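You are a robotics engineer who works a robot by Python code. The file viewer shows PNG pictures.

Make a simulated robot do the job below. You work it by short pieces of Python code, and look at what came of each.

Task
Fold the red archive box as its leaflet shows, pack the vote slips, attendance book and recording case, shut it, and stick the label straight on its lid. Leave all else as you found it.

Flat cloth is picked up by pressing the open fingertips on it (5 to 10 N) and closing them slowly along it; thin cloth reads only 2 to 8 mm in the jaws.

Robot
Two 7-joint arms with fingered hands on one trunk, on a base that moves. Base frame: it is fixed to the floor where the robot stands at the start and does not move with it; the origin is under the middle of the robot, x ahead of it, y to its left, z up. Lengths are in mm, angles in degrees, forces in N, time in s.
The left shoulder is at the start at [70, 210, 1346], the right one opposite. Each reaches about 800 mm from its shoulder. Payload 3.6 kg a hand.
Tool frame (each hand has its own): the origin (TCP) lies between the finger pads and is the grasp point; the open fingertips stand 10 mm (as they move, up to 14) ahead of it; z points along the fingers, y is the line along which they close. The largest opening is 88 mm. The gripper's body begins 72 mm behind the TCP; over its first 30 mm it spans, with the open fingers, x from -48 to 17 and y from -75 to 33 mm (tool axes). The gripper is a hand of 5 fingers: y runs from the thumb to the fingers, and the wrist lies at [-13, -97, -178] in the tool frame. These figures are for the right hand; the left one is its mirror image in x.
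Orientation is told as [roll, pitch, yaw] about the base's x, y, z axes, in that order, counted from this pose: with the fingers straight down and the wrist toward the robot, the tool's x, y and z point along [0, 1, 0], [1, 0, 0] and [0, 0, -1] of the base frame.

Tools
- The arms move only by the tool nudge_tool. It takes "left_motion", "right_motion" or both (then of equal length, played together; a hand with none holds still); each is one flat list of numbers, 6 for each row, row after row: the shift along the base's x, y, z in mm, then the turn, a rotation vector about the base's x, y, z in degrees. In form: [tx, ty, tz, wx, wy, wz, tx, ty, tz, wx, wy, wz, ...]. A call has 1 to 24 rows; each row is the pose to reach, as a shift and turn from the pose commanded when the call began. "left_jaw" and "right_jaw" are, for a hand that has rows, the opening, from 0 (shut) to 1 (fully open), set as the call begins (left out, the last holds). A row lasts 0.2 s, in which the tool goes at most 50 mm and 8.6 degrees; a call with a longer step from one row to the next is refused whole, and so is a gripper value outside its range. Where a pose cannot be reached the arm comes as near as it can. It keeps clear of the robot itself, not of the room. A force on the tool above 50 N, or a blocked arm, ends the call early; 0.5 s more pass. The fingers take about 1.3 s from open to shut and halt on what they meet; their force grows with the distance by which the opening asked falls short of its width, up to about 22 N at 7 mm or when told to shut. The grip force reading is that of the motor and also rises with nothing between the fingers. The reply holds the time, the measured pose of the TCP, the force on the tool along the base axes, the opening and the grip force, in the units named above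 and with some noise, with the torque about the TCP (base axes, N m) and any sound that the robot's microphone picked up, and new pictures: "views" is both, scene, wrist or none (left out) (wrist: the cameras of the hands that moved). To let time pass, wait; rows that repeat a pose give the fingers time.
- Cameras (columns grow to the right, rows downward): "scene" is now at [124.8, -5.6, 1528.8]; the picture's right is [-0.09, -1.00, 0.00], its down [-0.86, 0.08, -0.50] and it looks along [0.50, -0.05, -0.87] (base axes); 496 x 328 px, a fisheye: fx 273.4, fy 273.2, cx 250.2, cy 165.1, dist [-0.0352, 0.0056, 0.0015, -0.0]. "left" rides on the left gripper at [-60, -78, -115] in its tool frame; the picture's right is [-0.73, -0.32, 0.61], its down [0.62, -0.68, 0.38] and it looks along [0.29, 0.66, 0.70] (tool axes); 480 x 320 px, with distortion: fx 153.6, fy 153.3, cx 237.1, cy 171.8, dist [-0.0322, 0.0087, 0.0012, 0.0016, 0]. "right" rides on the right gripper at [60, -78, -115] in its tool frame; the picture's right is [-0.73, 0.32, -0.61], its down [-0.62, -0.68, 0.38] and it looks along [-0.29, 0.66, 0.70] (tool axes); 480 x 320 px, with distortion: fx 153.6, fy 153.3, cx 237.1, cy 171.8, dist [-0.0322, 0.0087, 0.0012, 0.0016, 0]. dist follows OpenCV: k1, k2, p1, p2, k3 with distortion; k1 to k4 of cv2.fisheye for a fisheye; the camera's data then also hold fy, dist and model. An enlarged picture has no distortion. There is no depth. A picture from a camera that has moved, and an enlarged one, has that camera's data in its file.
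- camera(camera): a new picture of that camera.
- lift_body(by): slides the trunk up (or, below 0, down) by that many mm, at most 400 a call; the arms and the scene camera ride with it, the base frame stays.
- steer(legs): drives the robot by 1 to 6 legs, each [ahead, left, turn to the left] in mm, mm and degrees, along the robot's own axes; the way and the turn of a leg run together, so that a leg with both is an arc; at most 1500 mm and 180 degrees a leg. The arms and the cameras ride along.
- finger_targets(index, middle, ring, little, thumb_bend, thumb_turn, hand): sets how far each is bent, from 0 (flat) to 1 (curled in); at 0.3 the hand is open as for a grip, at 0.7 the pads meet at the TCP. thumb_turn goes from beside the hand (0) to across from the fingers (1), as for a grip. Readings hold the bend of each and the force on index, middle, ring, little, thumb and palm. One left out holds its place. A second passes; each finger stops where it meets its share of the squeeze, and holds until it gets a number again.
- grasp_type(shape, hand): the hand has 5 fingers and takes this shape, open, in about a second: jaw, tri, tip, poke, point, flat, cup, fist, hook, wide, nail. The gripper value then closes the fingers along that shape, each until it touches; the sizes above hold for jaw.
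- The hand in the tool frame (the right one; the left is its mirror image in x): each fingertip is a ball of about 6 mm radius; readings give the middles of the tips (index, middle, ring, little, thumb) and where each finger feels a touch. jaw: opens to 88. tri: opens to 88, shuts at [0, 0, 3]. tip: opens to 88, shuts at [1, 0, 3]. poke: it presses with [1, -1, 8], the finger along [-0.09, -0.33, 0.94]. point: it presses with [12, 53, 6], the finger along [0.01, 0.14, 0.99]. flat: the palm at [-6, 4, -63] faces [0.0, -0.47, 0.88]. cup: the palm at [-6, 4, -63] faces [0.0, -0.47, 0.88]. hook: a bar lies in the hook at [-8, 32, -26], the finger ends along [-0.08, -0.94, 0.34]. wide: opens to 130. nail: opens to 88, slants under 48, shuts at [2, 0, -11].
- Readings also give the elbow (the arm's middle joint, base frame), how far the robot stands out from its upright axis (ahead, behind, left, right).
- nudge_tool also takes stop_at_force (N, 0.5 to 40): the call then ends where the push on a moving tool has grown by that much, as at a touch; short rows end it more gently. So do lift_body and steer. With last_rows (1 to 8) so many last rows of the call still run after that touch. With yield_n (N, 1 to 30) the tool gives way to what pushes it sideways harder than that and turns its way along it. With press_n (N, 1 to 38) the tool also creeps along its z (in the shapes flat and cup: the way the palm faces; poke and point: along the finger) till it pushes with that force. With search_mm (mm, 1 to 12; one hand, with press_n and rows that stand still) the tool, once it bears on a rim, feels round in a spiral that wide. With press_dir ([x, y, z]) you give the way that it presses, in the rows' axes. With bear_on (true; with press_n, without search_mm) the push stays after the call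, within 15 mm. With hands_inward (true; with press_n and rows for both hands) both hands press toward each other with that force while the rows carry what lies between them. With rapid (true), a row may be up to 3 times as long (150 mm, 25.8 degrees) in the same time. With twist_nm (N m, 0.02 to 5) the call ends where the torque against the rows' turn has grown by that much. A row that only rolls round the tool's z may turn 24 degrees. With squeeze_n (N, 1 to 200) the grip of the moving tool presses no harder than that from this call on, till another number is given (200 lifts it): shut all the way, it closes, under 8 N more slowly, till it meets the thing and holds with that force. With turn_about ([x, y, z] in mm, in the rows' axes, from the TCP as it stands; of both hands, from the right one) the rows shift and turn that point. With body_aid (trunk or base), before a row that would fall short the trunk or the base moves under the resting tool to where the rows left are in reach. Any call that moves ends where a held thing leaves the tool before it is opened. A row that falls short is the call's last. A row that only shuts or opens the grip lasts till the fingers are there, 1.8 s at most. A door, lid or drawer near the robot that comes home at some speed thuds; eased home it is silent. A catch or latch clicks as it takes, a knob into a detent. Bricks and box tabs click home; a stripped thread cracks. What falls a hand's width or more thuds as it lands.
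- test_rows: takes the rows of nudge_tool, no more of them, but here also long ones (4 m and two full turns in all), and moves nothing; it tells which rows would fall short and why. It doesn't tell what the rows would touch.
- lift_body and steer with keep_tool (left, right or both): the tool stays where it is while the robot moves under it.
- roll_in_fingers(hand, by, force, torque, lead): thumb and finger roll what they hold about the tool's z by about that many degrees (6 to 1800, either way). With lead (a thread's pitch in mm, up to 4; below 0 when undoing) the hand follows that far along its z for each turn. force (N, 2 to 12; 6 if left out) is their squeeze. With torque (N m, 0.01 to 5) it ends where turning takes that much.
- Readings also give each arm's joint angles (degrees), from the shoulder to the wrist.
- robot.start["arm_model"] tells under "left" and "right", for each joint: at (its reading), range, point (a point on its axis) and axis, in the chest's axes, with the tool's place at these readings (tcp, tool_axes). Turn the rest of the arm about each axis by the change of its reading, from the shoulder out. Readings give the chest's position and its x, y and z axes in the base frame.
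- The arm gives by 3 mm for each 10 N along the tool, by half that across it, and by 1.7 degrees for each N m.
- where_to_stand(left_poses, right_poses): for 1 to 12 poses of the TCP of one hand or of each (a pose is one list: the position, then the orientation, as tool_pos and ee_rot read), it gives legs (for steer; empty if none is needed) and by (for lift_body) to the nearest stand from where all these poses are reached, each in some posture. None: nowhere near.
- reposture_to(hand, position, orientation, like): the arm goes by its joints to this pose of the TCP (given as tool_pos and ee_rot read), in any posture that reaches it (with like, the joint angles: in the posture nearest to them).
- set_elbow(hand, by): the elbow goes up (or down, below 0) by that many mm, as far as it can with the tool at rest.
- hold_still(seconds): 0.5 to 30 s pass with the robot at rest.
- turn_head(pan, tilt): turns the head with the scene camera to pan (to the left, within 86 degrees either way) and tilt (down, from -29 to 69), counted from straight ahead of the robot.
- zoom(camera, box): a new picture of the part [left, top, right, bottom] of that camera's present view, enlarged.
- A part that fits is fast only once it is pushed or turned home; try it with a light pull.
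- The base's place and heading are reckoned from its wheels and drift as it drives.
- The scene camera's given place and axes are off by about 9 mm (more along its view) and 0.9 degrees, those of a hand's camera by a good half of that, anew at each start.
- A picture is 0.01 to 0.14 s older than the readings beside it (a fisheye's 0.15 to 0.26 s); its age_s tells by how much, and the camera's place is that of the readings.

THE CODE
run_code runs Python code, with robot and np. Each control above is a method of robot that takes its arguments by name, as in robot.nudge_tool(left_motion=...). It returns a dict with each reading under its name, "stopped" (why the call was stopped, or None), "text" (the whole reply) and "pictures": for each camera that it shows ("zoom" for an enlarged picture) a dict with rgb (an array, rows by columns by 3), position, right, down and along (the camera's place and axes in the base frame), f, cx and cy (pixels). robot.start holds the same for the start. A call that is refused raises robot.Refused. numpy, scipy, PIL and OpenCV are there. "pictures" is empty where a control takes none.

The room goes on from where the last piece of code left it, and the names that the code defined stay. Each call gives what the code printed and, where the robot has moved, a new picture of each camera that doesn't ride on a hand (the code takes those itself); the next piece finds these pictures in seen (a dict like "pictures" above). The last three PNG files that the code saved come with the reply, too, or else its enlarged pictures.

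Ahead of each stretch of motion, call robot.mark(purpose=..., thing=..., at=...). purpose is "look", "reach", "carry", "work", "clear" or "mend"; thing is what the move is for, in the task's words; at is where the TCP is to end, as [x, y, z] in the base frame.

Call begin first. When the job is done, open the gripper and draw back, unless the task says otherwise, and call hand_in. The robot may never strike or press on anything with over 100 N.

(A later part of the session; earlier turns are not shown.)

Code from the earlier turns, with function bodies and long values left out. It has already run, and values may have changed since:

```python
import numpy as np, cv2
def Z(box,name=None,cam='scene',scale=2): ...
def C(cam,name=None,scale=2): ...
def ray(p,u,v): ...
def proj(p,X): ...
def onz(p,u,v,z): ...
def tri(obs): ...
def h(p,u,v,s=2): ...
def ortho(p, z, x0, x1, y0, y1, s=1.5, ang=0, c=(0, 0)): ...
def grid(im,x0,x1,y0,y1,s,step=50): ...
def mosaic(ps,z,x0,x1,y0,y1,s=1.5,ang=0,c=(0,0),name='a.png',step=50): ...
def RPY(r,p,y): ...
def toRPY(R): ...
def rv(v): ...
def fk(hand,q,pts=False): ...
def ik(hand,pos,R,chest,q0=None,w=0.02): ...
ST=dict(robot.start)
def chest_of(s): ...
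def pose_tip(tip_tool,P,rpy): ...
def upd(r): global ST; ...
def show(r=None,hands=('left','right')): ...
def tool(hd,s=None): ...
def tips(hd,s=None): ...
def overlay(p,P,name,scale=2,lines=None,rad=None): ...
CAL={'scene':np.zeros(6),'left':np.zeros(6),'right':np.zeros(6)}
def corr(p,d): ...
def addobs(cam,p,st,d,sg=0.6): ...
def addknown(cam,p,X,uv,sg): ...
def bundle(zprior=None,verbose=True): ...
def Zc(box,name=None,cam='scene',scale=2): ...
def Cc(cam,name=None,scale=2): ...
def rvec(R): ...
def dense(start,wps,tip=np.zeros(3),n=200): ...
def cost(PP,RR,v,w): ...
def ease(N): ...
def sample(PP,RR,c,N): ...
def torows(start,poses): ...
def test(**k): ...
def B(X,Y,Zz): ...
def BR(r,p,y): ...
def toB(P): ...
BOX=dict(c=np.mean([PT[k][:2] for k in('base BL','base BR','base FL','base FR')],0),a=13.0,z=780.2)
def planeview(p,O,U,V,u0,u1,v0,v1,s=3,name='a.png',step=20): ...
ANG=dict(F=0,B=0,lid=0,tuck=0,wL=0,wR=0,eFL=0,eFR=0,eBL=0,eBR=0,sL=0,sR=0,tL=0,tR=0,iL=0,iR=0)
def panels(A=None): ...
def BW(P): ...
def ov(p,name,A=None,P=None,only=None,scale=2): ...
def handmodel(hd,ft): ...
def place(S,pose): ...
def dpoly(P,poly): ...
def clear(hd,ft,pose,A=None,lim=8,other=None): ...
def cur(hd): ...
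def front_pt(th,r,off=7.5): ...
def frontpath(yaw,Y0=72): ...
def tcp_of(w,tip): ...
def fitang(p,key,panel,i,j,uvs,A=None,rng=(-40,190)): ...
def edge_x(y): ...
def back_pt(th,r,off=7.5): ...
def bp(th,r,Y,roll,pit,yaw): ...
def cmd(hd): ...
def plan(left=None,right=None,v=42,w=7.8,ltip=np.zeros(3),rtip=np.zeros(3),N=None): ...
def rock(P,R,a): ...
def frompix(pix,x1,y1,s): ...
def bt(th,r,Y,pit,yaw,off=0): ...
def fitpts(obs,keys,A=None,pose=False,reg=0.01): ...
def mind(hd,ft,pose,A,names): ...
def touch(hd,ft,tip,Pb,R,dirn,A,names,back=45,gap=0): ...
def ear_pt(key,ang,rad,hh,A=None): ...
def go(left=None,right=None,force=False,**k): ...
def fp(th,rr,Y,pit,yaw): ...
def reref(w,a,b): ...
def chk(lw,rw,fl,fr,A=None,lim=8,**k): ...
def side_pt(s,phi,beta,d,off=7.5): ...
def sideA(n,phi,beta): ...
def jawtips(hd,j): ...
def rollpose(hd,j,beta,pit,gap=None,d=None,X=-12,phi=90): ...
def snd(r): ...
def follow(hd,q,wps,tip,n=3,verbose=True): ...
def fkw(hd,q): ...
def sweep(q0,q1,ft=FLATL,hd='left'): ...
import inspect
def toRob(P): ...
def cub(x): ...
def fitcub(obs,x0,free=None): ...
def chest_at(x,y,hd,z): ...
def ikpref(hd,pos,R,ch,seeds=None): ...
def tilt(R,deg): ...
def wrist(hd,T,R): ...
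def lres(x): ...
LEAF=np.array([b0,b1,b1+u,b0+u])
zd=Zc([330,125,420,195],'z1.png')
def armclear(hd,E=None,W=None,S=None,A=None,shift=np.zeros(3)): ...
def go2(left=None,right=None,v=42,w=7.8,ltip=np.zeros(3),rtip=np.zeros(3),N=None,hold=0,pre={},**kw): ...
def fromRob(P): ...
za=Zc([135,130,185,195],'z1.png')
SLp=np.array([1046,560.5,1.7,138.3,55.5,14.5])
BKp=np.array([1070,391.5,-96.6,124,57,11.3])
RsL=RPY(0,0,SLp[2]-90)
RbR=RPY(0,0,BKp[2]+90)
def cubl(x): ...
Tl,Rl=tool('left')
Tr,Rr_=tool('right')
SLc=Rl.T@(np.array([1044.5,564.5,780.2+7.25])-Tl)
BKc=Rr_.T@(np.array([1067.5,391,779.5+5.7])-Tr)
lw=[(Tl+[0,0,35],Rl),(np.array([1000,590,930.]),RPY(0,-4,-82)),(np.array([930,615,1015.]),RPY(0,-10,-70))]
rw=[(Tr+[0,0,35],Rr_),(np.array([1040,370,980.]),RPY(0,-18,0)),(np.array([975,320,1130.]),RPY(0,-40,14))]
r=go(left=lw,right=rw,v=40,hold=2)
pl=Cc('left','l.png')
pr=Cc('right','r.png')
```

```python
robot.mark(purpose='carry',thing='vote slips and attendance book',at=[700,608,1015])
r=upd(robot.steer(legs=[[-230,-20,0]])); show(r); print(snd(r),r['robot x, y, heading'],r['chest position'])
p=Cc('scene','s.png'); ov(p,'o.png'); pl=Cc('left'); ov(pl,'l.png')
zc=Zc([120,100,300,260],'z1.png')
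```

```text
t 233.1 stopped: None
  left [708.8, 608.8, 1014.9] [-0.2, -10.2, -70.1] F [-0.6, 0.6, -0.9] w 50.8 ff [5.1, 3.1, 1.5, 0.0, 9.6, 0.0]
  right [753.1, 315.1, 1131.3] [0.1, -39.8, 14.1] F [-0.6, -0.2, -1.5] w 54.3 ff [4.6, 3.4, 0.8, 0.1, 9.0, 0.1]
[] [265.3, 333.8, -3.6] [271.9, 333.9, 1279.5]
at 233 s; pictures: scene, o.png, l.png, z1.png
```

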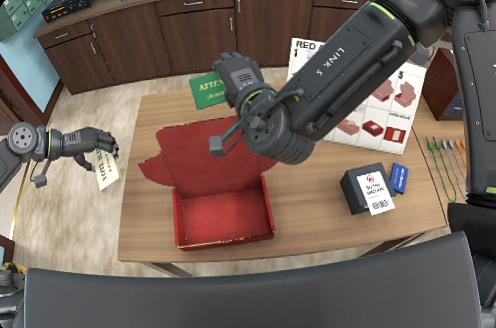

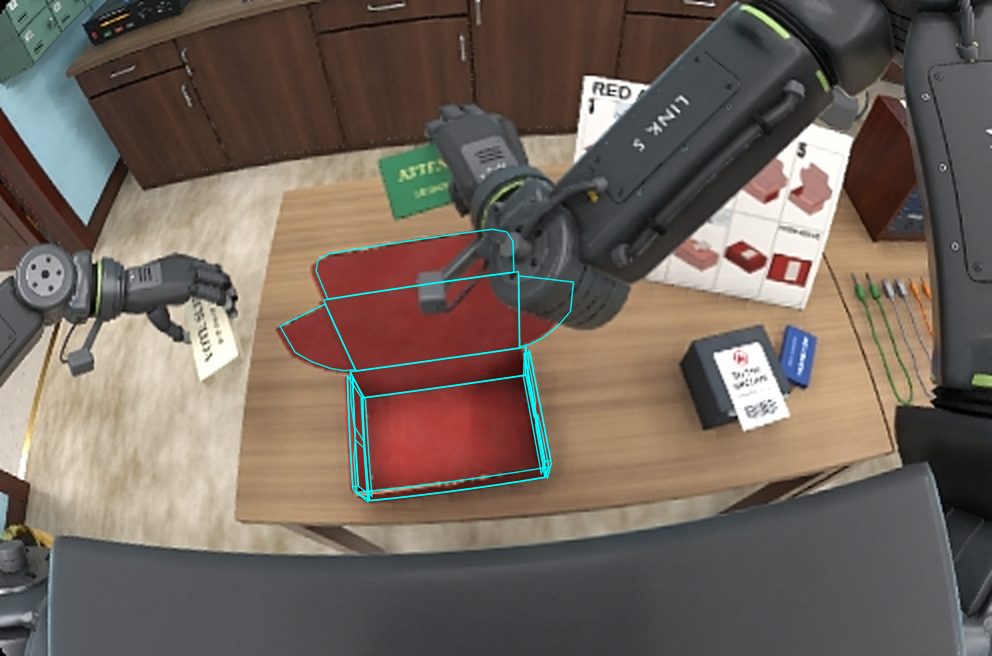

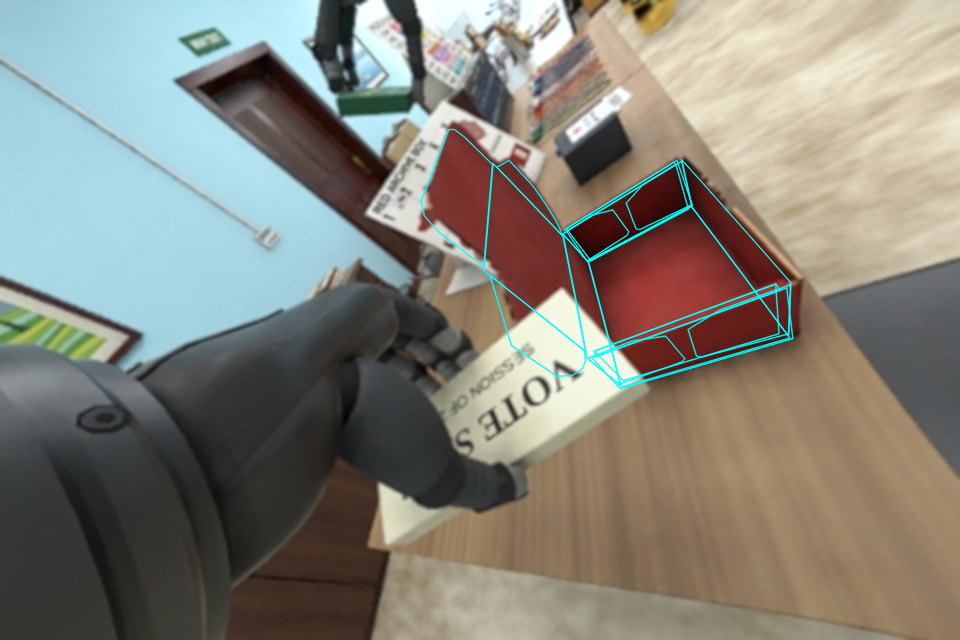

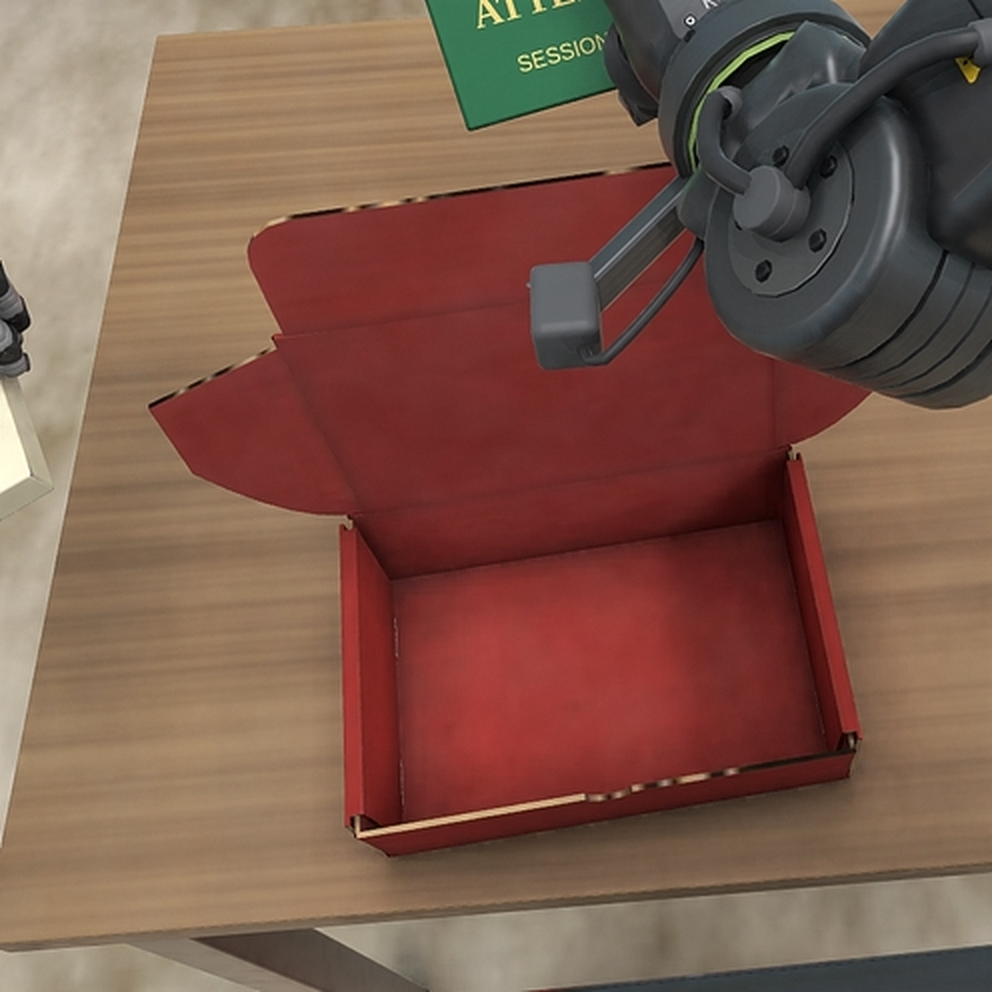

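```python
print(zd['position'],zd['along'],zc['position'],zc['along'],za['position'],za['along'],ST['chest position'],ST['chest axes'])
print(r['text'])
zl=Zc([270,60,420,210],'z2.png','left')
print(zl['position'], tool('left')[0]+tool('left')[1]@[-60,-78,-115])
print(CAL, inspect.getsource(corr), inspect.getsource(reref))
```

```text
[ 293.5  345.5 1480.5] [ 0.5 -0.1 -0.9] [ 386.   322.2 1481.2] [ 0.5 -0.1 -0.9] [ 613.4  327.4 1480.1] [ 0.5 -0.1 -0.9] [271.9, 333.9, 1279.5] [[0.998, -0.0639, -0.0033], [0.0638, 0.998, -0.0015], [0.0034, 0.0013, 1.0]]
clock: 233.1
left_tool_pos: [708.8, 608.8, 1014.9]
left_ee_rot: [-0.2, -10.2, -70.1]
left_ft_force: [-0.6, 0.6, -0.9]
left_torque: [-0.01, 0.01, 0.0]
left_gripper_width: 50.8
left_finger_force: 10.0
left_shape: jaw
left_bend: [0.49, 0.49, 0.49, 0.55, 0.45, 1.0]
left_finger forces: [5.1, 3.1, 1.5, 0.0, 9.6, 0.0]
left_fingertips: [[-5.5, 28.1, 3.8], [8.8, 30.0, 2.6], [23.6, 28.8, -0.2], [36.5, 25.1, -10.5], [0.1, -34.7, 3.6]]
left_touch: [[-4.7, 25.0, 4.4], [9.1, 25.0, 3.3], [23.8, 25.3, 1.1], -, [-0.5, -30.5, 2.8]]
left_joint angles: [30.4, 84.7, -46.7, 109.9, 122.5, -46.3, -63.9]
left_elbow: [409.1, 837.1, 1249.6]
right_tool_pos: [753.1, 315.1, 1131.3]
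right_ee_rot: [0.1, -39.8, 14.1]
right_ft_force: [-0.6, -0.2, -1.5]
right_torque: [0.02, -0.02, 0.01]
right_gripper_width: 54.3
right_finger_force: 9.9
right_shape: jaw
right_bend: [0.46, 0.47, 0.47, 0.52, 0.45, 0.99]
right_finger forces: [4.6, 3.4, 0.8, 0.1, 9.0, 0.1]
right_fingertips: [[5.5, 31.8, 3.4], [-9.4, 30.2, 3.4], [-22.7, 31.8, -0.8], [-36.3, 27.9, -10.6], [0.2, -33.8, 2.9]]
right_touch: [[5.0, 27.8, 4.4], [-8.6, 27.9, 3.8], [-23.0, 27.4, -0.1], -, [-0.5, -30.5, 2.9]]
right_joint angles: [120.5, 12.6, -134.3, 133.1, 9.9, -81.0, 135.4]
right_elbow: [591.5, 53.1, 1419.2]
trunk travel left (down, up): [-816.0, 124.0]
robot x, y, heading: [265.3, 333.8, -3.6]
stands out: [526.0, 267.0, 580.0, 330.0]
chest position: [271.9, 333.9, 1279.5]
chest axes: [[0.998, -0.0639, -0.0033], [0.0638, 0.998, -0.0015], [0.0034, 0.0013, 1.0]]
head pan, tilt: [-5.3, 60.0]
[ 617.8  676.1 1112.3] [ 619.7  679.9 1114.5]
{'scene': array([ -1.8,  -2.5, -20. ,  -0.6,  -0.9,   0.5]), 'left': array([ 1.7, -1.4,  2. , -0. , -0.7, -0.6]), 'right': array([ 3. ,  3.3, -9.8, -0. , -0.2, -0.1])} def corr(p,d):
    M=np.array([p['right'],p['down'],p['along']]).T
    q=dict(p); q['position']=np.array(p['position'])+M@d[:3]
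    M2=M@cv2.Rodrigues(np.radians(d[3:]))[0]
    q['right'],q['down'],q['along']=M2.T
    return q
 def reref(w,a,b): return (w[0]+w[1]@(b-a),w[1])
at 233 s; pictures: z2.png
```

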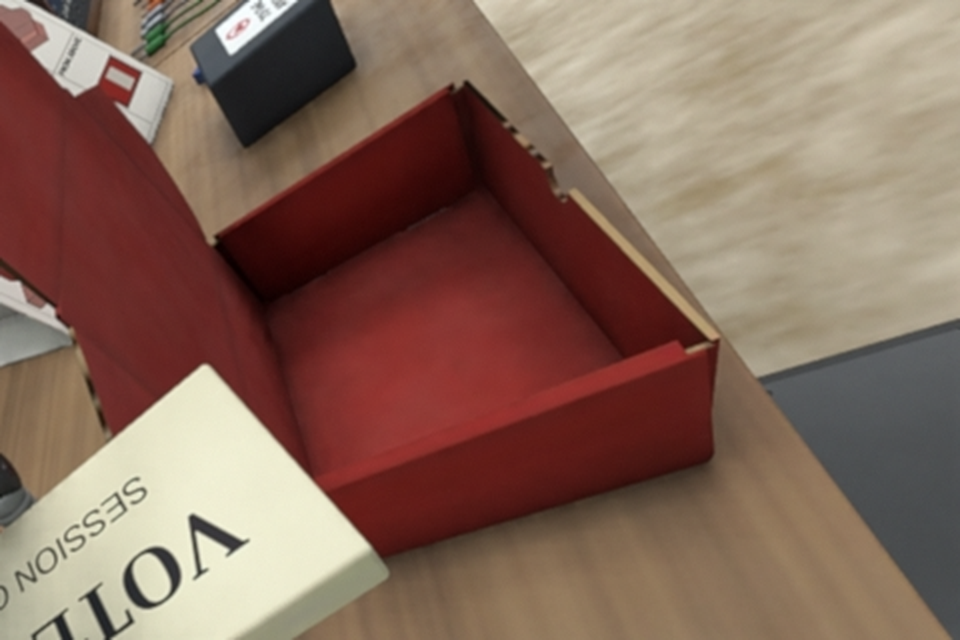

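```python
B0=dict(BOX)
obsS=[(zc,(149,407),'wL',5),(zc,(272,337),'lid',2),(zc,(450,195),'tuck',3,4),(zc,(450,817),'F',1,2),(zc,(780,762),'F',1,2),(zc,(388,855),'F',3),(zc,(849,777),'F',0),(zc,(346,826),'sL',3),(zc,(341,527),'sL',2),(zc,(860,738),'sR',3),(zc,(801,454),'sR',2)]
fS=fitpts(obsS,['F','B','lid','tuck','wL'],pose=True); BS=dict(BOX); BOX.update(B0)
obsL=[(zl,(712,456),'sL',0),(zl,(716,338),'F',2),(zl,(466,82),'F',1),(zl,(500,513),'sL',0,1),(zl,(500,428),'sL',2,3),(zl,(330,160),'sR',2,3),(zl,(650,266),'F',1,2),(zl,(212,242),'B',1)]
fL=fitpts(obsL,['F','B'],pose=True); BL=dict(BOX)
```

```text
{'F': 86.1, 'B': 85.0, 'lid': -1.7, 'tuck': -1.6, 'wL': 3.9} res [ 1.   0.   1.1  0.1  0.   0.4 -0.4  3.1 -0.4 -3.7 -0.2  0.9  0.7 -0.2 -0.4 -0.7  0.9 -1.8  0.4] {'c': array([622.5, 368.1]), 'a': np.float64(0.46901157913158475), 'z': 780.2}
{'F': 84.9, 'B': 86.1} res [ 0.   0.6 -0.4 -2.2  0.  -1.5  4.   3.3 -1.7 -0.8  0.4  0.6] {'c': array([620.3, 366.3]), 'a': np.float64(0.4393072733925353), 'z': 780.2}
at 233 s; pictures: none, as the robot has not moved
```

```python
BOX.update(c=np.array([621.4,367.2]),a=0.45); ANG.update(fS)
def itempts(T,R,c,L,W,Hh):  # held item, long axis along tool x
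    g=np.array([[x,y,z] for x in np.linspace(-L/2,L/2,9) for y in(-W/2,0,W/2) for z in(-Hh/2,Hh/2)])+c
    return g@R.T+T
def itemclear(hd,wps,c,dims,lim=25,**k):
    pl_,N=plan(**{hd:wps},**k); out=[]
    for i,(T,R) in enumerate(pl_[hd][1]):
        P=toB(itempts(T,R,c,*dims)); o={n:round(float(dpoly(P,v).min()-1.5)) for n,v in panels().items() if n in('F','B','lid','tuck','wL','wR','iL','iR','tL','tR','base')}
        out.append((i,{n:v for n,v in o.items() if v<lim}))
    print([x for x in out if x[1]])
R0=BR(0,0,0); Tsl=B(2,0,3+7.25)-R0@SLc; print(toB(Tsl))
lw=[(np.array([630,560,975.]),RPY(0,-8,-52)),(np.array([608,440,915.]),RPY(0,-3,-18)),(Tsl+[-2,4,85],BR(0,0,-2)),(Tsl+[0,0,30],R0)]
rw=[(np.array([660,265,1115.]),RPY(0,-34,16)),(np.array([605,180,1030.]),RPY(0,-16,16)),(np.array([595,145,945.]),RPY(0,-5,15))]
chk(lw,rw,ST['left_fingertips'],ST['right_fingertips'],lim=25)
itemclear('left',lw,SLc,(138,56,14.5)); itemclear('right',rw,BKc,(124,57,11.3))
test(left=lw,right=rw)
```

```text
[ 4.2 -3.1 16.5]
0 L other:midS-thb=256 | R 
1 L other:midS-thb=257 | R 
2 L other:midS-thb=258 | R 
3 L other:cam-cam=258 | R 
4 L other:cam-cam=241 | R 
5 L other:cam-cam=219 | R 
6 L other:cam-cam=196 | R 
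7 L other:cam-cam=170 | R 
8 L other:cam-cam=136 | R 
9 L other:wrist-cam=119 | R 
10 L lid:midS=24 other:wrist-cam=123 | R 
11 L B:midS=22 B:ringS=24 lid:midS=22 lid:ringS=24 other:wrist-cam=126 | R 
[]
[]
12 rows: right hand would fall short: row 3, 4, 5, 6, 7, 8, 9, 10, 11, 12 (row 3: joint 3, 4, 6 at its end (1 is at the shoulder); short by 24.0 mm and 1.0 degrees; the last pose is in reach with the trunk moved by 50.0 mm; with body_aid the robot looks for a place from which the rows are in reach)
left fingertips at the last pose, as now bent (base frame): [[653.0, 359.0, 822.0], [652.0, 373.0, 823.0], [652.0, 387.0, 826.0], [648.0, 399.0, 836.0], [588.0, 363.0, 823.0]]
right fingertips at the last pose, as now bent (base frame): [[623.0, 159.0, 944.0], [625.0, 145.0, 945.0], [629.0, 132.0, 948.0], [6
at 233 s; pictures: scene
```

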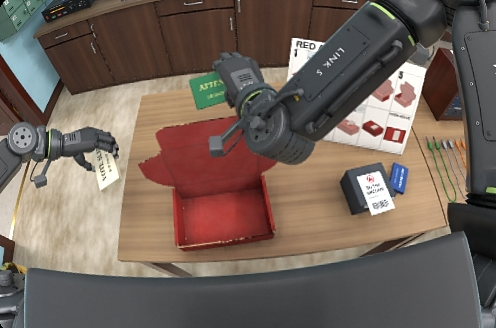

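```python
rw=[(np.array([765,215,1110.]),RPY(0,-34,14)),(np.array([765,110,1030.]),RPY(0,-20,12)),(np.array([700,100,950.]),RPY(0,-8,10)),(np.array([625,150,905.]),RPY(0,0,8))]
chk(lw,rw,ST['left_fingertips'],ST['right_fingertips'],lim=30)
itemclear('right',rw,BKc,(124,57,11.3),lim=40)
t=test(left=lw,right=rw)
q=np.array(ST['right_joint angles']); o=follow('right',q,rw,np.zeros(3))
```

```text
0 L other:idxS-cam=271 | R 
1 L other:idxS-cam=287 | R 
2 L other:palm-cam=304 | R 
3 L other:palm-cam=316 | R 
4 L other:palm-cam=323 | R 
5 L other:palm-cam=319 | R 
6 L other:cam-cam=288 | R 
7 L other:cam-cam=235 | R 
8 L other:cam-cam=170 | R 
9 L lid:midS=29 other:cam-cam=112 | R 
10 L B:mid=28 B:ring=29 B:midS=27 B:ringS=29 lid:mid=28 lid:ring=29 lid:midS=24 lid:ringS=26 other:cam-cam=94 | R 
11 L B:mid=26 B:ring=28 B:midS=22 B:ringS=24 lid:midS=22 lid:ringS=24 other:cam-cam=91 | R 
[(0, {'tuck': 38}), (1, {'tuck': 31}), (2, {'tuck': 25}), (6, {'wR': 39}), (7, {'wR': 35}), (8, {'wR': 30}), (9, {'wR': 33})]
12 rows: every row is in reach
left fingertips at the last pose, as now bent (base frame): [[653.0, 359.0, 822.0], [652.0, 373.0, 823.0], [652.0, 387.0, 826.0], [648.0, 399.0, 836.0], [588.0, 363.0, 823.0]]
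right fingertips at the last pose, as now bent (base frame): [[654.0, 160.0, 901.0], [655.0, 146.0, 902.0], [658.0, 132.0, 905.0], [655.0, 119.0, 915.0], [589.0, 146.0, 902.0]]
   [ 126.2    6.8 -139.5  132.9   11.3  -79.   144. ] 0.0 0.0 [ 585.9   84.6 1442.3]
   [ 123.    34.6 -145.   135.4   -0.9  -63.4  128.8] 0.0 0.0 [ 548.8  -56.1 1402.1]
   [ 116.    54.9 -145.   128.4    1.7  -44.3  109.7] 0.0 0.0 [ 492.1 -133.8 1341.2]
   [ 104.8   56.5 -144.9  128.5    5.4  -46.3  104.8] 0.0 0.0 [ 493.8 -139.1 1303. ]
   [  91.9   46.7 -142.4  134.8    6.9  -62.5  111.8] 0.0 0.0 [ 536.5 -106.2 1263.5]
at 233 s; pictures: scene
```

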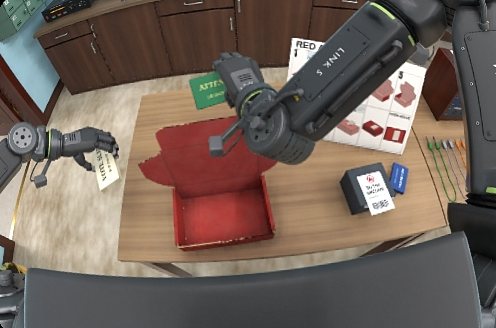

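```python
robot.mark(purpose='carry',thing='vote slips',at=Tsl.round().tolist())
r=go(left=lw,right=rw,v=42)
print(toB(tool('left')[0]),ST['left_elbow'],ST['right_elbow'],ST['right_joint angles'],ST['left_joint angles'],ST['chest position'])
pl=Cc('left'); ov(pl,'l.png'); pr=Cc('right'); ov(pr,'r.png')
```

```text
t 237.2 stopped: None
  left [624.8, 365.4, 824.5] [0.4, 0.3, 0.0] F [-0.1, 0.0, -1.1] w 49.8 ff [5.1, 2.9, 1.6, 0.0, 9.9, 0.0]
  right [622.2, 153.4, 907.9] [-0.3, 0.0, 7.9] F [0.7, -0.1, -1.9] w 54.1 ff [4.5, 3.0, 1.0, 0.1, 8.7, 0.0]
   left joints allow a turn about the tool's z of: [280.0, -20.0] | right joints allow a turn about the tool's z of: [50.0, -50.0]
[ 3.4 -1.8 44.3] [289.1, 548.4, 979.9] [492.9, -130.4, 1219.0] [76.4, 54.8, -123.7, 135.4, 9.2, -66.1, 96.8] [-15.7, 4.6, -33.0, 116.4, -27.0, -71.1, 37.3] [268.3, 331.8, 1279.2]
at 237 s; pictures: scene, l.png, r.png
```

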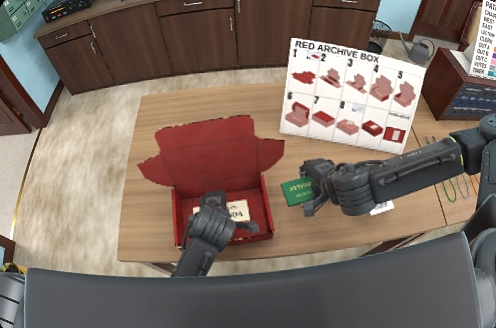

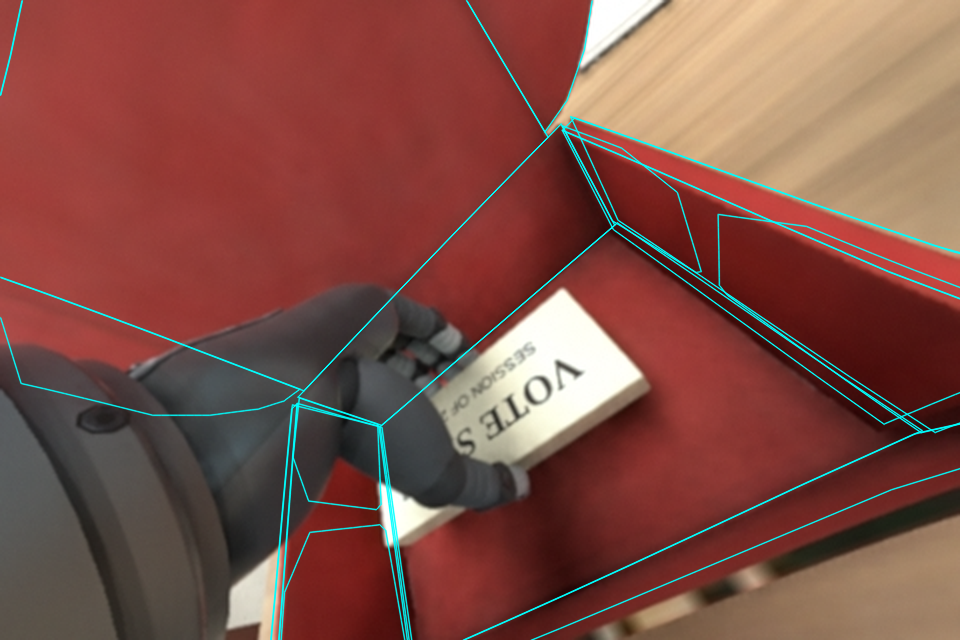

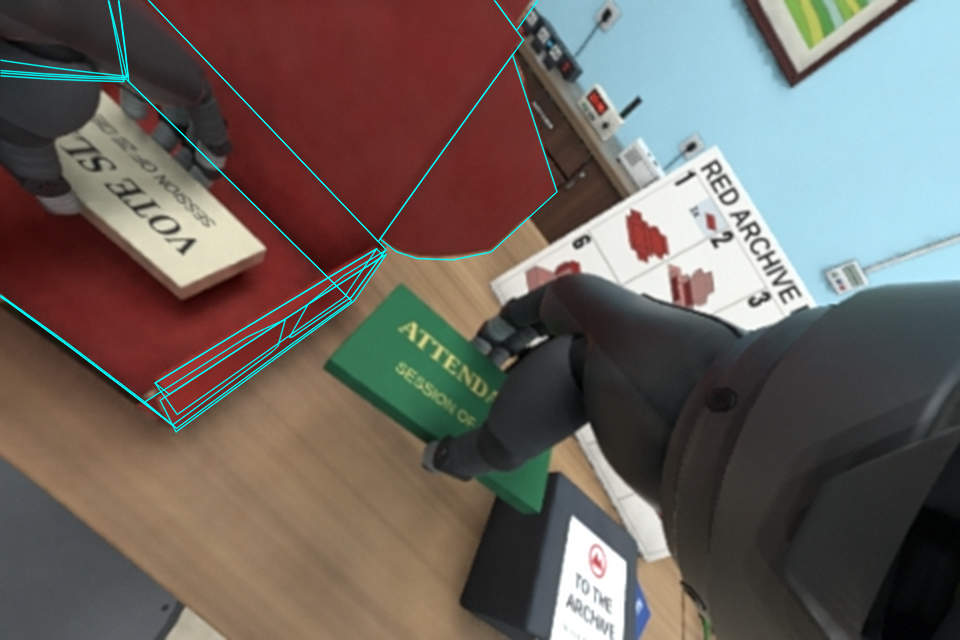

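```python
r=go(left=[(Tsl+[0,0,-3],R0)],v=8,stop_at_force=2.5)
print(toB(tool('left')[0]))
```

```text
t 239.4 stopped: stopped in row 5 (left hand): the force on the tool changed by as much as was asked; the commanded pose now lies on the row's line, as far along as the tool got
  left [624.1, 362.4, 795.2] [-0.1, -0.2, 1.1] F [-0.3, -0.5, 1.1] w 49.8 ff [4.9, 3.4, 1.6, 0.0, 9.9, 0.0]
   left joints allow a turn about the tool's z of: [280.0, -20.0] | stopped in row 5 (left hand): the force on the tool changed by as much as was asked; the commanded pose now lies on the row's line, as far along as the tool got
[ 2.7 -4.8 15. ]
at 239 s; pictures: scene
```

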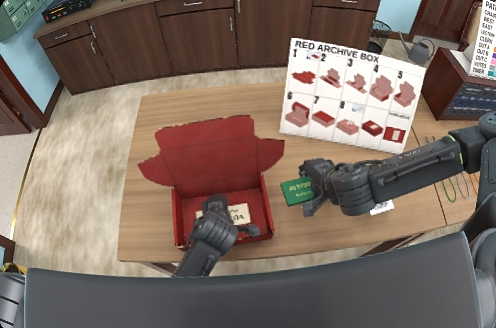

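```python
def rows2(left=None,right=None,v=42,w=7.8,ltip=np.zeros(3),rtip=np.zeros(3),N=None,hold=0,pre={},post={}):
    W={'left':left,'right':right}; kw=dict(v=v,w=w,ltip=ltip,rtip=rtip); hs=[k for k in W if W[k] is not None]
    tot=N or max(plan(**{hd:W[hd]},**kw)[1]+pre.get(hd,0)+post.get(hd,0) for hd in hs); out={}
    for hd in hs:
        k=pre.get(hd,0); m=post.get(hd,0); st,ps=plan(**{hd:W[hd]},N=tot-k-m,**kw)[0][hd]
        d=ps[0][0]-st[0]; d=d/max(np.linalg.norm(d),1e-6)*min(1.0,np.linalg.norm(d))
        out[hd]=(st,[(st[0]+d*(i+1)/k,st[1]) for i in range(k)]+ps+[ps[-1]]*(hold+m))
    return out
def chk2(rw_,fl=None,fr=None,A=None,lim=12):
    fl=ST['left_fingertips'] if fl is None else fl; fr=ST['right_fingertips'] if fr is None else fr
    n=len(list(rw_.values())[0][1])
    for i in range(n):
        L=rw_['left'][1][i] if 'left' in rw_ else tool('left'); R=rw_['right'][1][i] if 'right' in rw_ else tool('right')
        Ai=A(i) if callable(A) else A
        print(i,'L',clear('left',fl,L,Ai,lim=lim,other=place(handmodel('right',fr),R)),'| R',clear('right',fr,R,Ai,lim=lim))
    t=robot.test_rows(**{hd+'_motion':torows(st,ps) for hd,(st,ps) in rw_.items()})['text']; print(t.split('\n')[0][:500]); return t
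def run2(rw_,**kw):
    a={hd+'_motion':torows(st,ps) for hd,(st,ps) in rw_.items()}
    t=robot.test_rows(**a)['text']
    if 'every row is in reach' not in t: raise RuntimeError('NOT MOVED: '+t)
    r=upd(robot.nudge_tool(**a,**kw)); show(r,tuple(rw_)); print('  ',snd(r)); return r
Tl,Rl=tool('left'); Tbk=B(0.5,-1.7,3+14.5+5.7)-R0@BKc; print(toB(Tbk))
lw=[(Tl+[0,0,55],Rl),(Tl+[-6,25,105],Rl),(np.array([615,500,940.]),RPY(0,-6,-12)),(np.array([615,590,965.]),RPY(0,-12,-22))]
rw=[(np.array([620,260,900.]),RPY(0,0,4)),(Tbk+[0,-10,80],R0),(Tbk+[0,0,12],R0)]
RW=rows2(left=lw,right=rw,pre={'left':2,'right':5},post={'left':2})
t=chk2(RW,fl=jawtips('left',0.78)); itemclear('right',rw,BKc,(124,57,11.3))
```

```text
[ 1.  -0.3 27. ]
0 L base:idx=4 base:mid=3 base:ring=7 base:thb=3 table:thb=5.9 other:wrist-cam=97 | R 
1 L base:idx=4 base:mid=4 base:ring=7 base:thb=3 table:thb=6.4 other:wrist-cam=96 | R 
2 L other:wrist-cam=90 | R 
3 L other:cam-cam=69 | R 
4 L other:cam-cam=78 | R 
5 L other:cam-cam=98 | R 
6 L other:cam-cam=105 | R 
7 L other:cam-cam=114 | R 
8 L other:cam-cam=125 | R 
9 L other:cam-cam=128 | R 
10 L other:cam-cam=135 | R 
11 L other:cam-wrist=146 | R 
12 L other:cam-wrist=151 | R 
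left hand would fall short: row 8, 9, 10, 11, 12, 13 (row 8: joint 4 at its end (1 is at the shoulder); short by 30.0 mm and 3.0 degrees; another posture of the arm reaches the last pose; with body_aid the robot looks for a place from which the rows are in reach)
[]
at 239 s; pictures: scene
```

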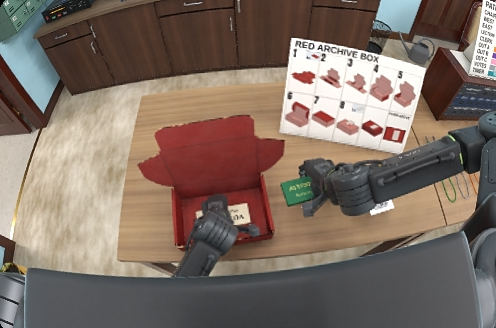

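```python
lw=[(Tl+[0,0,55],Rl),(Tl+[-6,25,100],Rl),(np.array([618,490,905.]),RPY(0,-12,-15)),(np.array([625,580,915.]),RPY(0,-28,-30))]
RW=rows2(left=lw,right=rw,pre={'left':2,'right':5},post={'left':2})
t=chk2(RW,fl=jawtips('left',0.78))
if 'every row' in t:
    robot.mark(purpose='carry',thing='attendance book',at=Tbk.round().tolist())
    r=run2(RW,left_jaw=0.78)
    print(toB(tool('right')[0]),ST['left_elbow'],ST['right_elbow'],ST['right_joint angles'],ST['left_joint angles'])
    pr=Cc('right'); overlay(pr,None,'r.png',scale=2,lines=cubl([621.9,365.5,91,138,55.5,17.5])); pl=Cc('left'); ov(pl,'l.png')
```

```text
0 L base:idx=4 base:mid=3 base:ring=7 base:thb=3 table:thb=5.9 other:wrist-cam=97 | R 
1 L base:idx=4 base:mid=4 base:ring=7 base:thb=3 table:thb=6.4 other:wrist-cam=96 | R 
2 L other:wrist-cam=90 | R 
3 L other:cam-cam=71 | R 
4 L other:cam-cam=74 | R 
5 L other:cam-cam=91 | R 
6 L other:cam-cam=104 | R 
7 L other:cam-cam=118 | R 
8 L other:cam-cam=130 | R 
9 L other:cam-cam=139 | R 
10 L other:cam-cam=138 | R 
11 L other:cam-cam=138 | R 
12 L other:cam-cam=138 | R 
13 L other:cam-cam=140 | R 
every row is in reach
t 244.5 stopped: None
  left [624.7, 580.5, 914.8] [0.1, -28.0, -30.2] F [1.6, 0.5, -0.4] w 69.4 ff [0.1, 0.0, 0.0, 0.0, 0.1, 0.0]
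  right [622.2, 364.4, 818.2] [0.1, -0.2, 0.4] F [-0.6, 0.0, -0.8] w 52.8 ff [4.8, 3.2, 1.3, 0.1, 9.3, 0.0]
   []
[ 0.8 -2.8 38. ] [249.7, 798.0, 1151.1] [608.8, 124.2, 1165.7] [71.0, -0.5, -130.6, 103.0, 23.9, -78.8, 128.9] [-52.1, 55.4, 7.4, 127.7, 16.1, -4.6, 24.6]
at 245 s; pictures: scene, r.png, l.png
```

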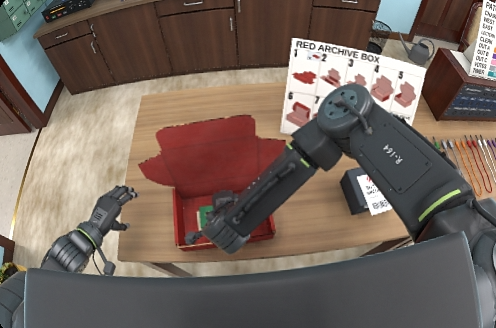

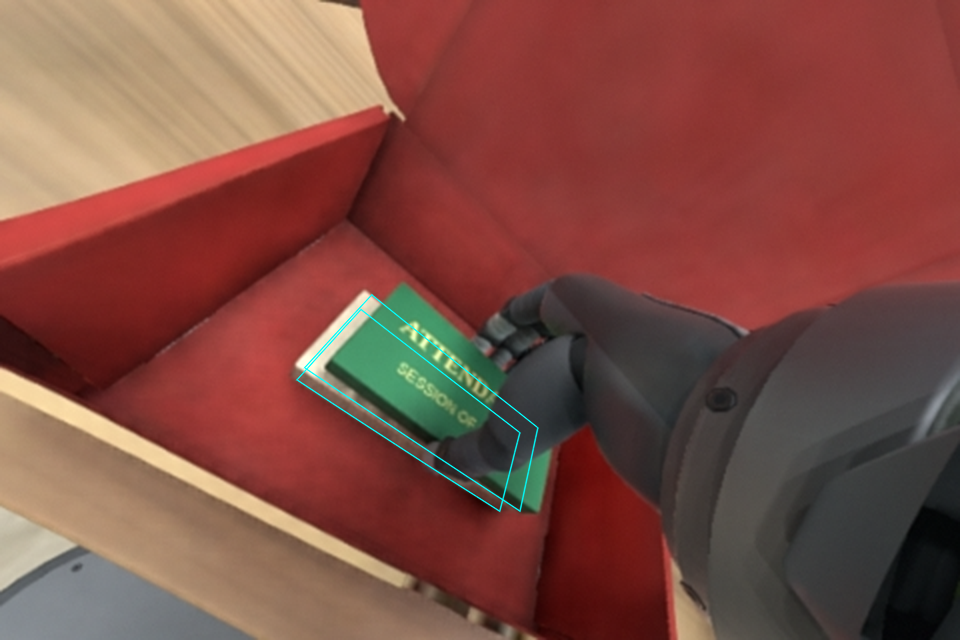

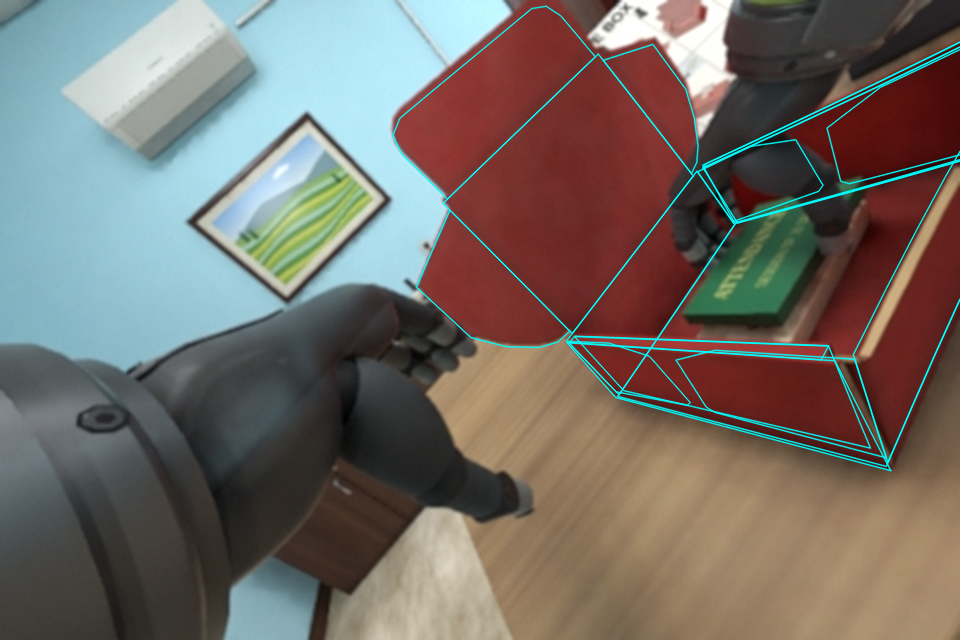

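```python
r=go(right=[(Tbk+[0,0,-3],R0)],v=7,stop_at_force=2.5)
print(toB(tool('right')[0]))
CS=fitcub([(zd,(613,297),(1,1,1)),(zd,(773,351),(1,-1,1)),(zd,(725,559),(-1,-1,1)),(zd,(706,577),(-1,-1,0)),(zd,(594,321),(1,1,0))],[665,-180,-35,100,52,15])
DP=fitcub([(zd,(137,342),(1,1,1)),(zd,(470,279),(1,-1,1)),(zd,(627,552),(-1,-1,1)),(zd,(270,626),(-1,1,1)),(zd,(78,461),(1,1,0))],[635,-40,0,120,120,75])
overlay(p,None,'o.png',scale=2,lines=cubl(CS)+cubl(DP))
print([cub(CS)(*k,1).round() for k in[(1,1),(1,-1),(-1,-1),(-1,1)]],[cub(DP)(*k,1).round() for k in[(1,1),(1,-1),(-1,-1),(-1,1)]])
```

```text
t 246.0 stopped: stopped in row 4 (right hand): the force on the tool changed by as much as was asked; the commanded pose now lies on the row's line, as far along as the tool got
  right [621.1, 368.8, 808.8] [0.1, -0.1, 0.4] F [0.4, -0.7, 0.4] w 52.8 ff [4.8, 3.1, 1.1, 0.0, 8.9, 0.0]
   right joints allow a turn about the tool's z of: [60.0, -210.0] | stopped in row 4 (right hand): the force on the tool changed by as much as was asked; the commanded pose now lies on the row's line, as far along as the tool got
[-0.3  1.6 28.6]
[ 650.  -179.   -35.1   93.6   55.3   14.1] res [-0.1  0.1 -0.3  0.4  0.6 -0.4 -0.4  0.4  0.2 -0.5]
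[626.8 -39.    3.1 107.1 117.2  73.4] res [ 0.1  0.4  0.2  0.  -0.1  0.2  0.4 -0.3 -0.6 -0.3]
[array([ 704., -183.,  794.]), array([ 672., -229.,  794.]), array([ 596., -175.,  794.]), array([ 628., -129.,  794.])] [array([677.,  22., 854.]), array([683., -95., 854.]), array([ 577., -100.,  854.]), array([570.,  17., 854.])]
at 246 s; pictures: scene, o.png
```

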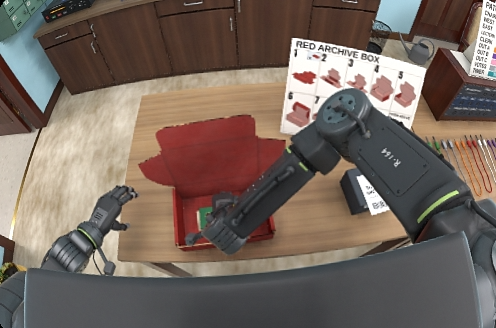

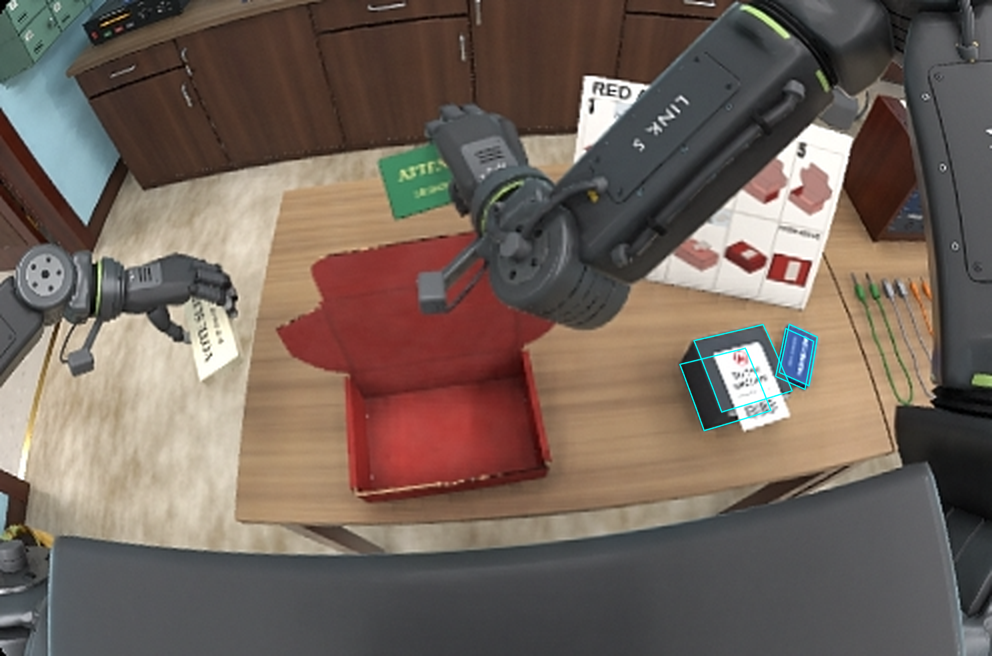

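```python
Tr,Rr_=tool('right'); Rc=RPY(0,0,CS[2]+90); Tc=np.array([CS[0],CS[1],791.8])+Rc@[2,0,0]
rw=[(Tr+[0,0,50],Rr_),(Tr+[2,-35,98],Rr_),(np.array([635,140,915.]),RPY(0,-4,18)),(np.array([648,-110,912.]),RPY(0,-2,45)),(Tc+[0,-2,85],Rc),(Tc+[0,0,42],Rc)]
RW=rows2(right=rw,pre={'right':2},v=45)
t=chk2(RW,fr=jawtips('right',0.8),lim=15)
def dbox(P,x):
    Q=(P-np.array([x[0],x[1],780.2+x[5]/2]))@rv([0,0,x[2]]); d=np.abs(Q)-np.array(x[3:6])/2
    return np.linalg.norm(np.maximum(d,0),axis=1)+np.minimum(d.max(1),0)
def envclear(hd,ft,pose):
    W=place(handmodel(hd,ft),pose); return round(float((dbox(W[:,:3],DP)-W[:,3]).min())),round(float((dpoly(W[:,:3],LEAF)-W[:,3]).min()))
print([envclear('right',jawtips('right',0.8),x) for x in RW['right'][1]+[(Tc,Rc)]])
o=follow('right',np.array(ST['right_joint angles']),rw+[(Tc,Rc)],np.zeros(3))
```

```text
0 L other:cam-cam=141 | R 
1 L other:cam-cam=141 | R 
2 L other:cam-cam=136 | R 
3 L other:cam-cam=139 | R 
4 L other:cam-cam=171 | R 
5 L other:cam-cam=218 | R 
6 L other:cam-cam=265 | R 
7 L other:cam-cam=314 | R 
8 L other:cam-cam=362 | R 
9 L other:idx-idxS=405 | R 
10 L other:idx-idxS=445 | R 
11 L other:idx-idxS=486 | R 
12 L other:idx-idxS=526 | R 
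13 L other:idx-idxS=567 | R 
14 L other:idx-idxS=607 | R 
15 L other:idx-idxS=647 | R 
16 L other:idx-idxS=684 | R 
17 L other:idx-idxS=689 | R 
18 L other:idx-idxS=689 | R 
every row is in reach
[(304, 274), (304, 274), (304, 279), (302, 290), (279, 287), (242, 269), (205, 253), (168, 240), (134, 226), (97, 211), (63, 196), (49, 182), (49, 167), (48, 153), (51, 140), (46, 126), (48, 106), (40, 88), (37, 78), (37, 57)]
   [  69.1   -1.2 -130.6  100.4   23.1  -78.1  128.2] 0.0 0.0 [ 604.   128.7 1153.7]
   [  89.8    0.5 -131.8  119.8   34.8  -78.9  135.9] 0.0 0.0 [ 631.   118.1 1260.5]
   [  96.5   17.  -143.7  131.6   16.3  -70.6  132.6] 0.0 0.0 [ 617.4   26.1 1291.4]
   [  95.1   53.9 -145.   133.5   -1.   -50.3  103.3] 0.0 0.0 [ 503.7 -131.5 1274.4]
   [ 101.2   77.9 -145.   122.9   22.2  -18.9   55.7] 0.0 0.0 [ 388.3 -182.7 1273.2]
   [  96.4   86.  -134.4  103.9  122.7  -21.5  -59. ] 0.0 0.0 [ 347.9 -188.4 1265.5]
   [  83.2   77.9 -126.8   73.2  156.   -44.4 -103.3] 0.0 0.0 [ 388.7 -181.5 1253.5]
   [  49.9   63.9 -100.6   49.8  162.   -49.3 -116.6] 0.0 0.0 [ 425.7 -151.7 1173.6]
at 246 s; pictures: scene
```

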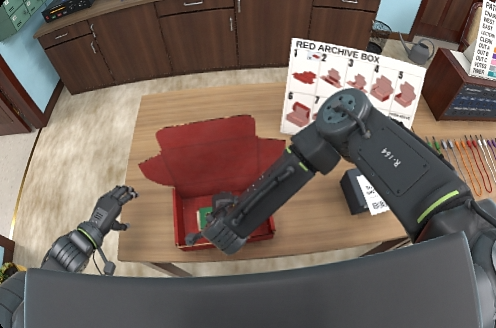

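```python
back=[(Tc,Rc),(Tc+[0,0,60],Rc),(np.array([648,-150,915.]),RPY(0,-2,48)),(np.array([635,140,915.]),RPY(0,-4,18)),(B(0,-20,115),R0),(B(0,0,42),R0)]
st=cmd('right'); t=robot.test_rows(right_motion=torows(st,rw+back))['text']; print(t[:400])
if 'every row' in t:
    robot.mark(purpose='reach',thing='recording case',at=Tc.round().tolist())
    r=run2(RW,right_jaw=0.8)
    print(ST['right_elbow'],ST['right_joint angles'],ST['chest position'])
    pr=Cc('right'); overlay(pr,None,'r.png',scale=2,lines=cubl(CS)+cubl(DP)); zc=Zc([150,160,290,270],'z1.png')
```

```text
every row is in reach
right fingertips at the last pose, as now bent (base frame): [[653.0, 372.0, 819.0], [653.0, 357.0, 819.0], [653.0, 344.0, 822.0], [651.0, 331.0, 832.0], [588.0, 366.0, 819.0]]
t 252.0 stopped: None
  right [649.7, -179.1, 832.4] [-0.2, 0.0, 55.1] F [0.1, 0.6, -0.5] w 69.8 ff [0.0, 0.1, 0.0, 0.0, 0.1, 0.0]
   []
[410.7, -170.7, 1208.5] [58.0, 70.7, -104.9, 60.4, 157.5, -47.3, -111.0] [267.2, 331.7, 1282.2]
at 252 s; pictures: scene, r.png, z1.png
```

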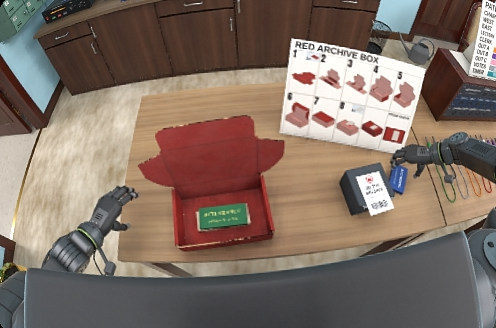

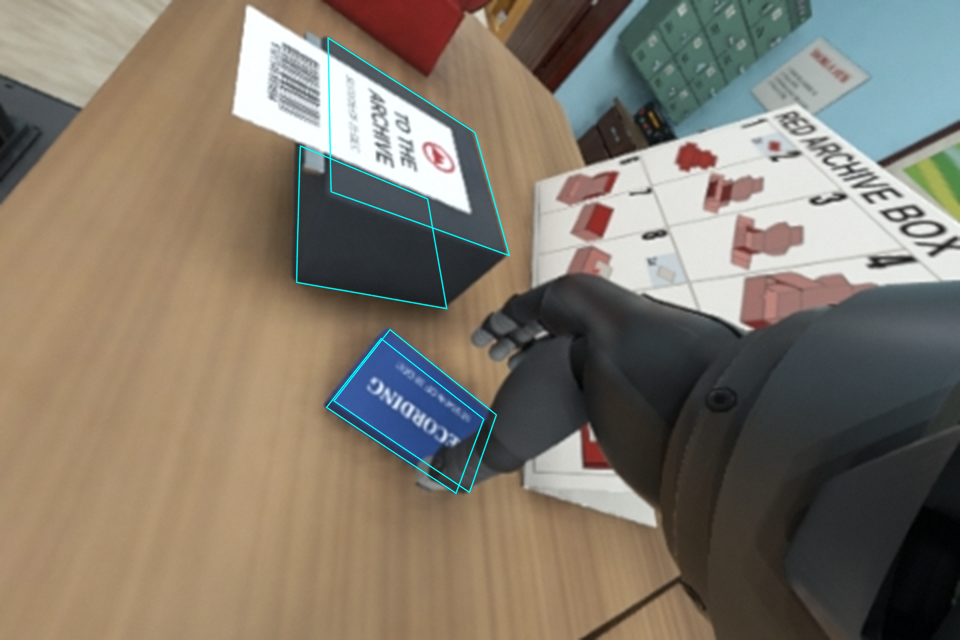

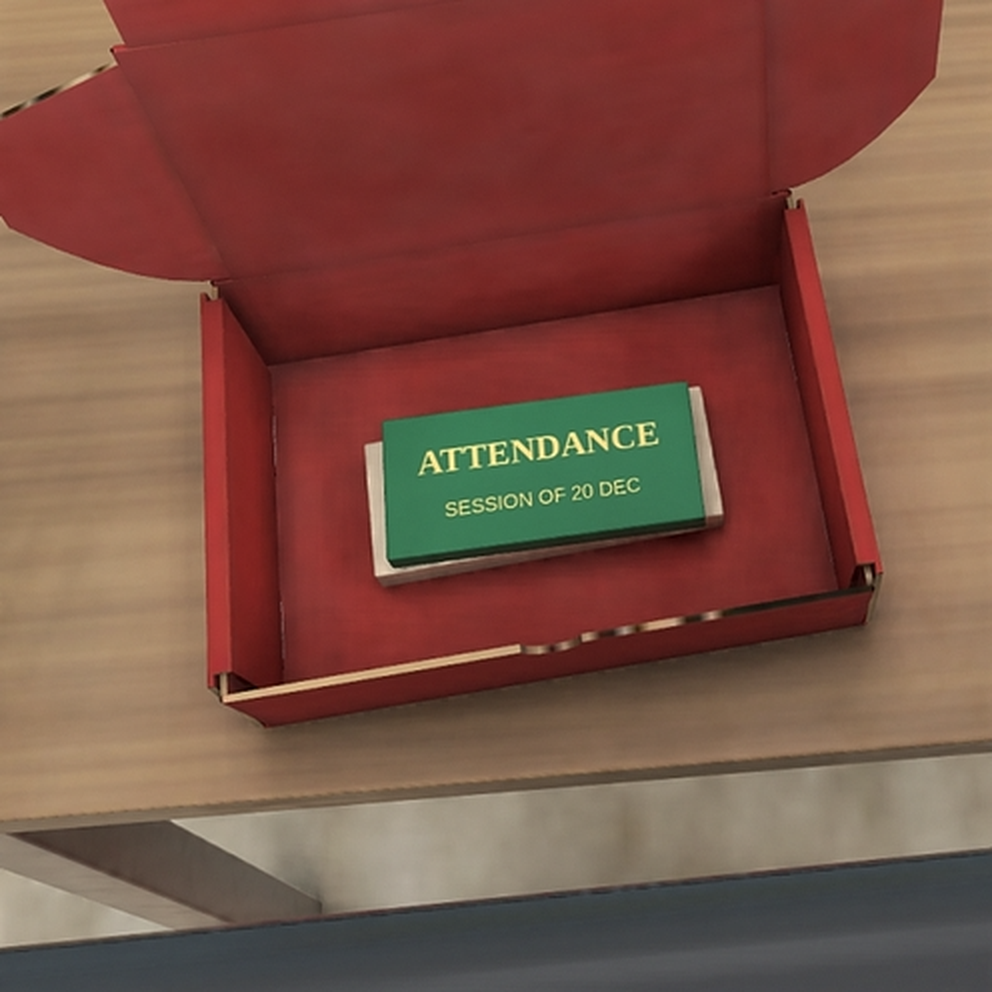

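```python
lab_r1=Zc([105,0,265,160],'z2.png','right'); lab_s1=Zc([335,155,410,225],'z3.png')
r=go(right=[(Tc+[0,0,0.5],Rc)],v=20)
r=upd(robot.nudge_tool(right_motion=[0]*6,right_jaw=0.0,squeeze_n=10)); show(r,('right',)); print(snd(r),r.get('right_touch'))
print(tips('right').round(1),ST['right_joint angles'])
pr=Cc('right'); overlay(pr,None,'r.png',scale=2,lines=cubl(CS)+cubl(DP))
```

```text
t 253.3 stopped: None
  right [649.5, -177.2, 793.0] [0.1, 0.0, 54.6] F [0.4, 0.8, 0.4] w 69.8 ff [0.0, 0.1, 0.0, 0.1, 0.1, 0.0]
   right joints allow a turn about the tool's z of: [60.0, -30.0]
t 254.9 stopped: None
  right [649.5, -177.4, 792.8] [0.0, 0.1, 54.6] F [0.2, -0.5, -0.4] w 50.2 ff [5.6, 2.7, 1.1, 0.0, 9.4, 0.0]
[] [[4.3, 27.7, 3.5], [-9.3, 26.6, 2.5], [-23.1, 28.0, 1.7], None, [0.6, -28.9, 2.7]]
[[ 663.1 -149.   789.6]
 [ 674.5 -157.5  790.8]
 [ 686.  -166.1  791.4]
 [ 695.4 -175.9  803. ]
 [ 630.  -203.9  790.7]] [45.5, 65.4, -91.9, 52.2, 155.2, -48.8, -113.0]
at 255 s; pictures: scene, z2.png, z3.png, r.png
```

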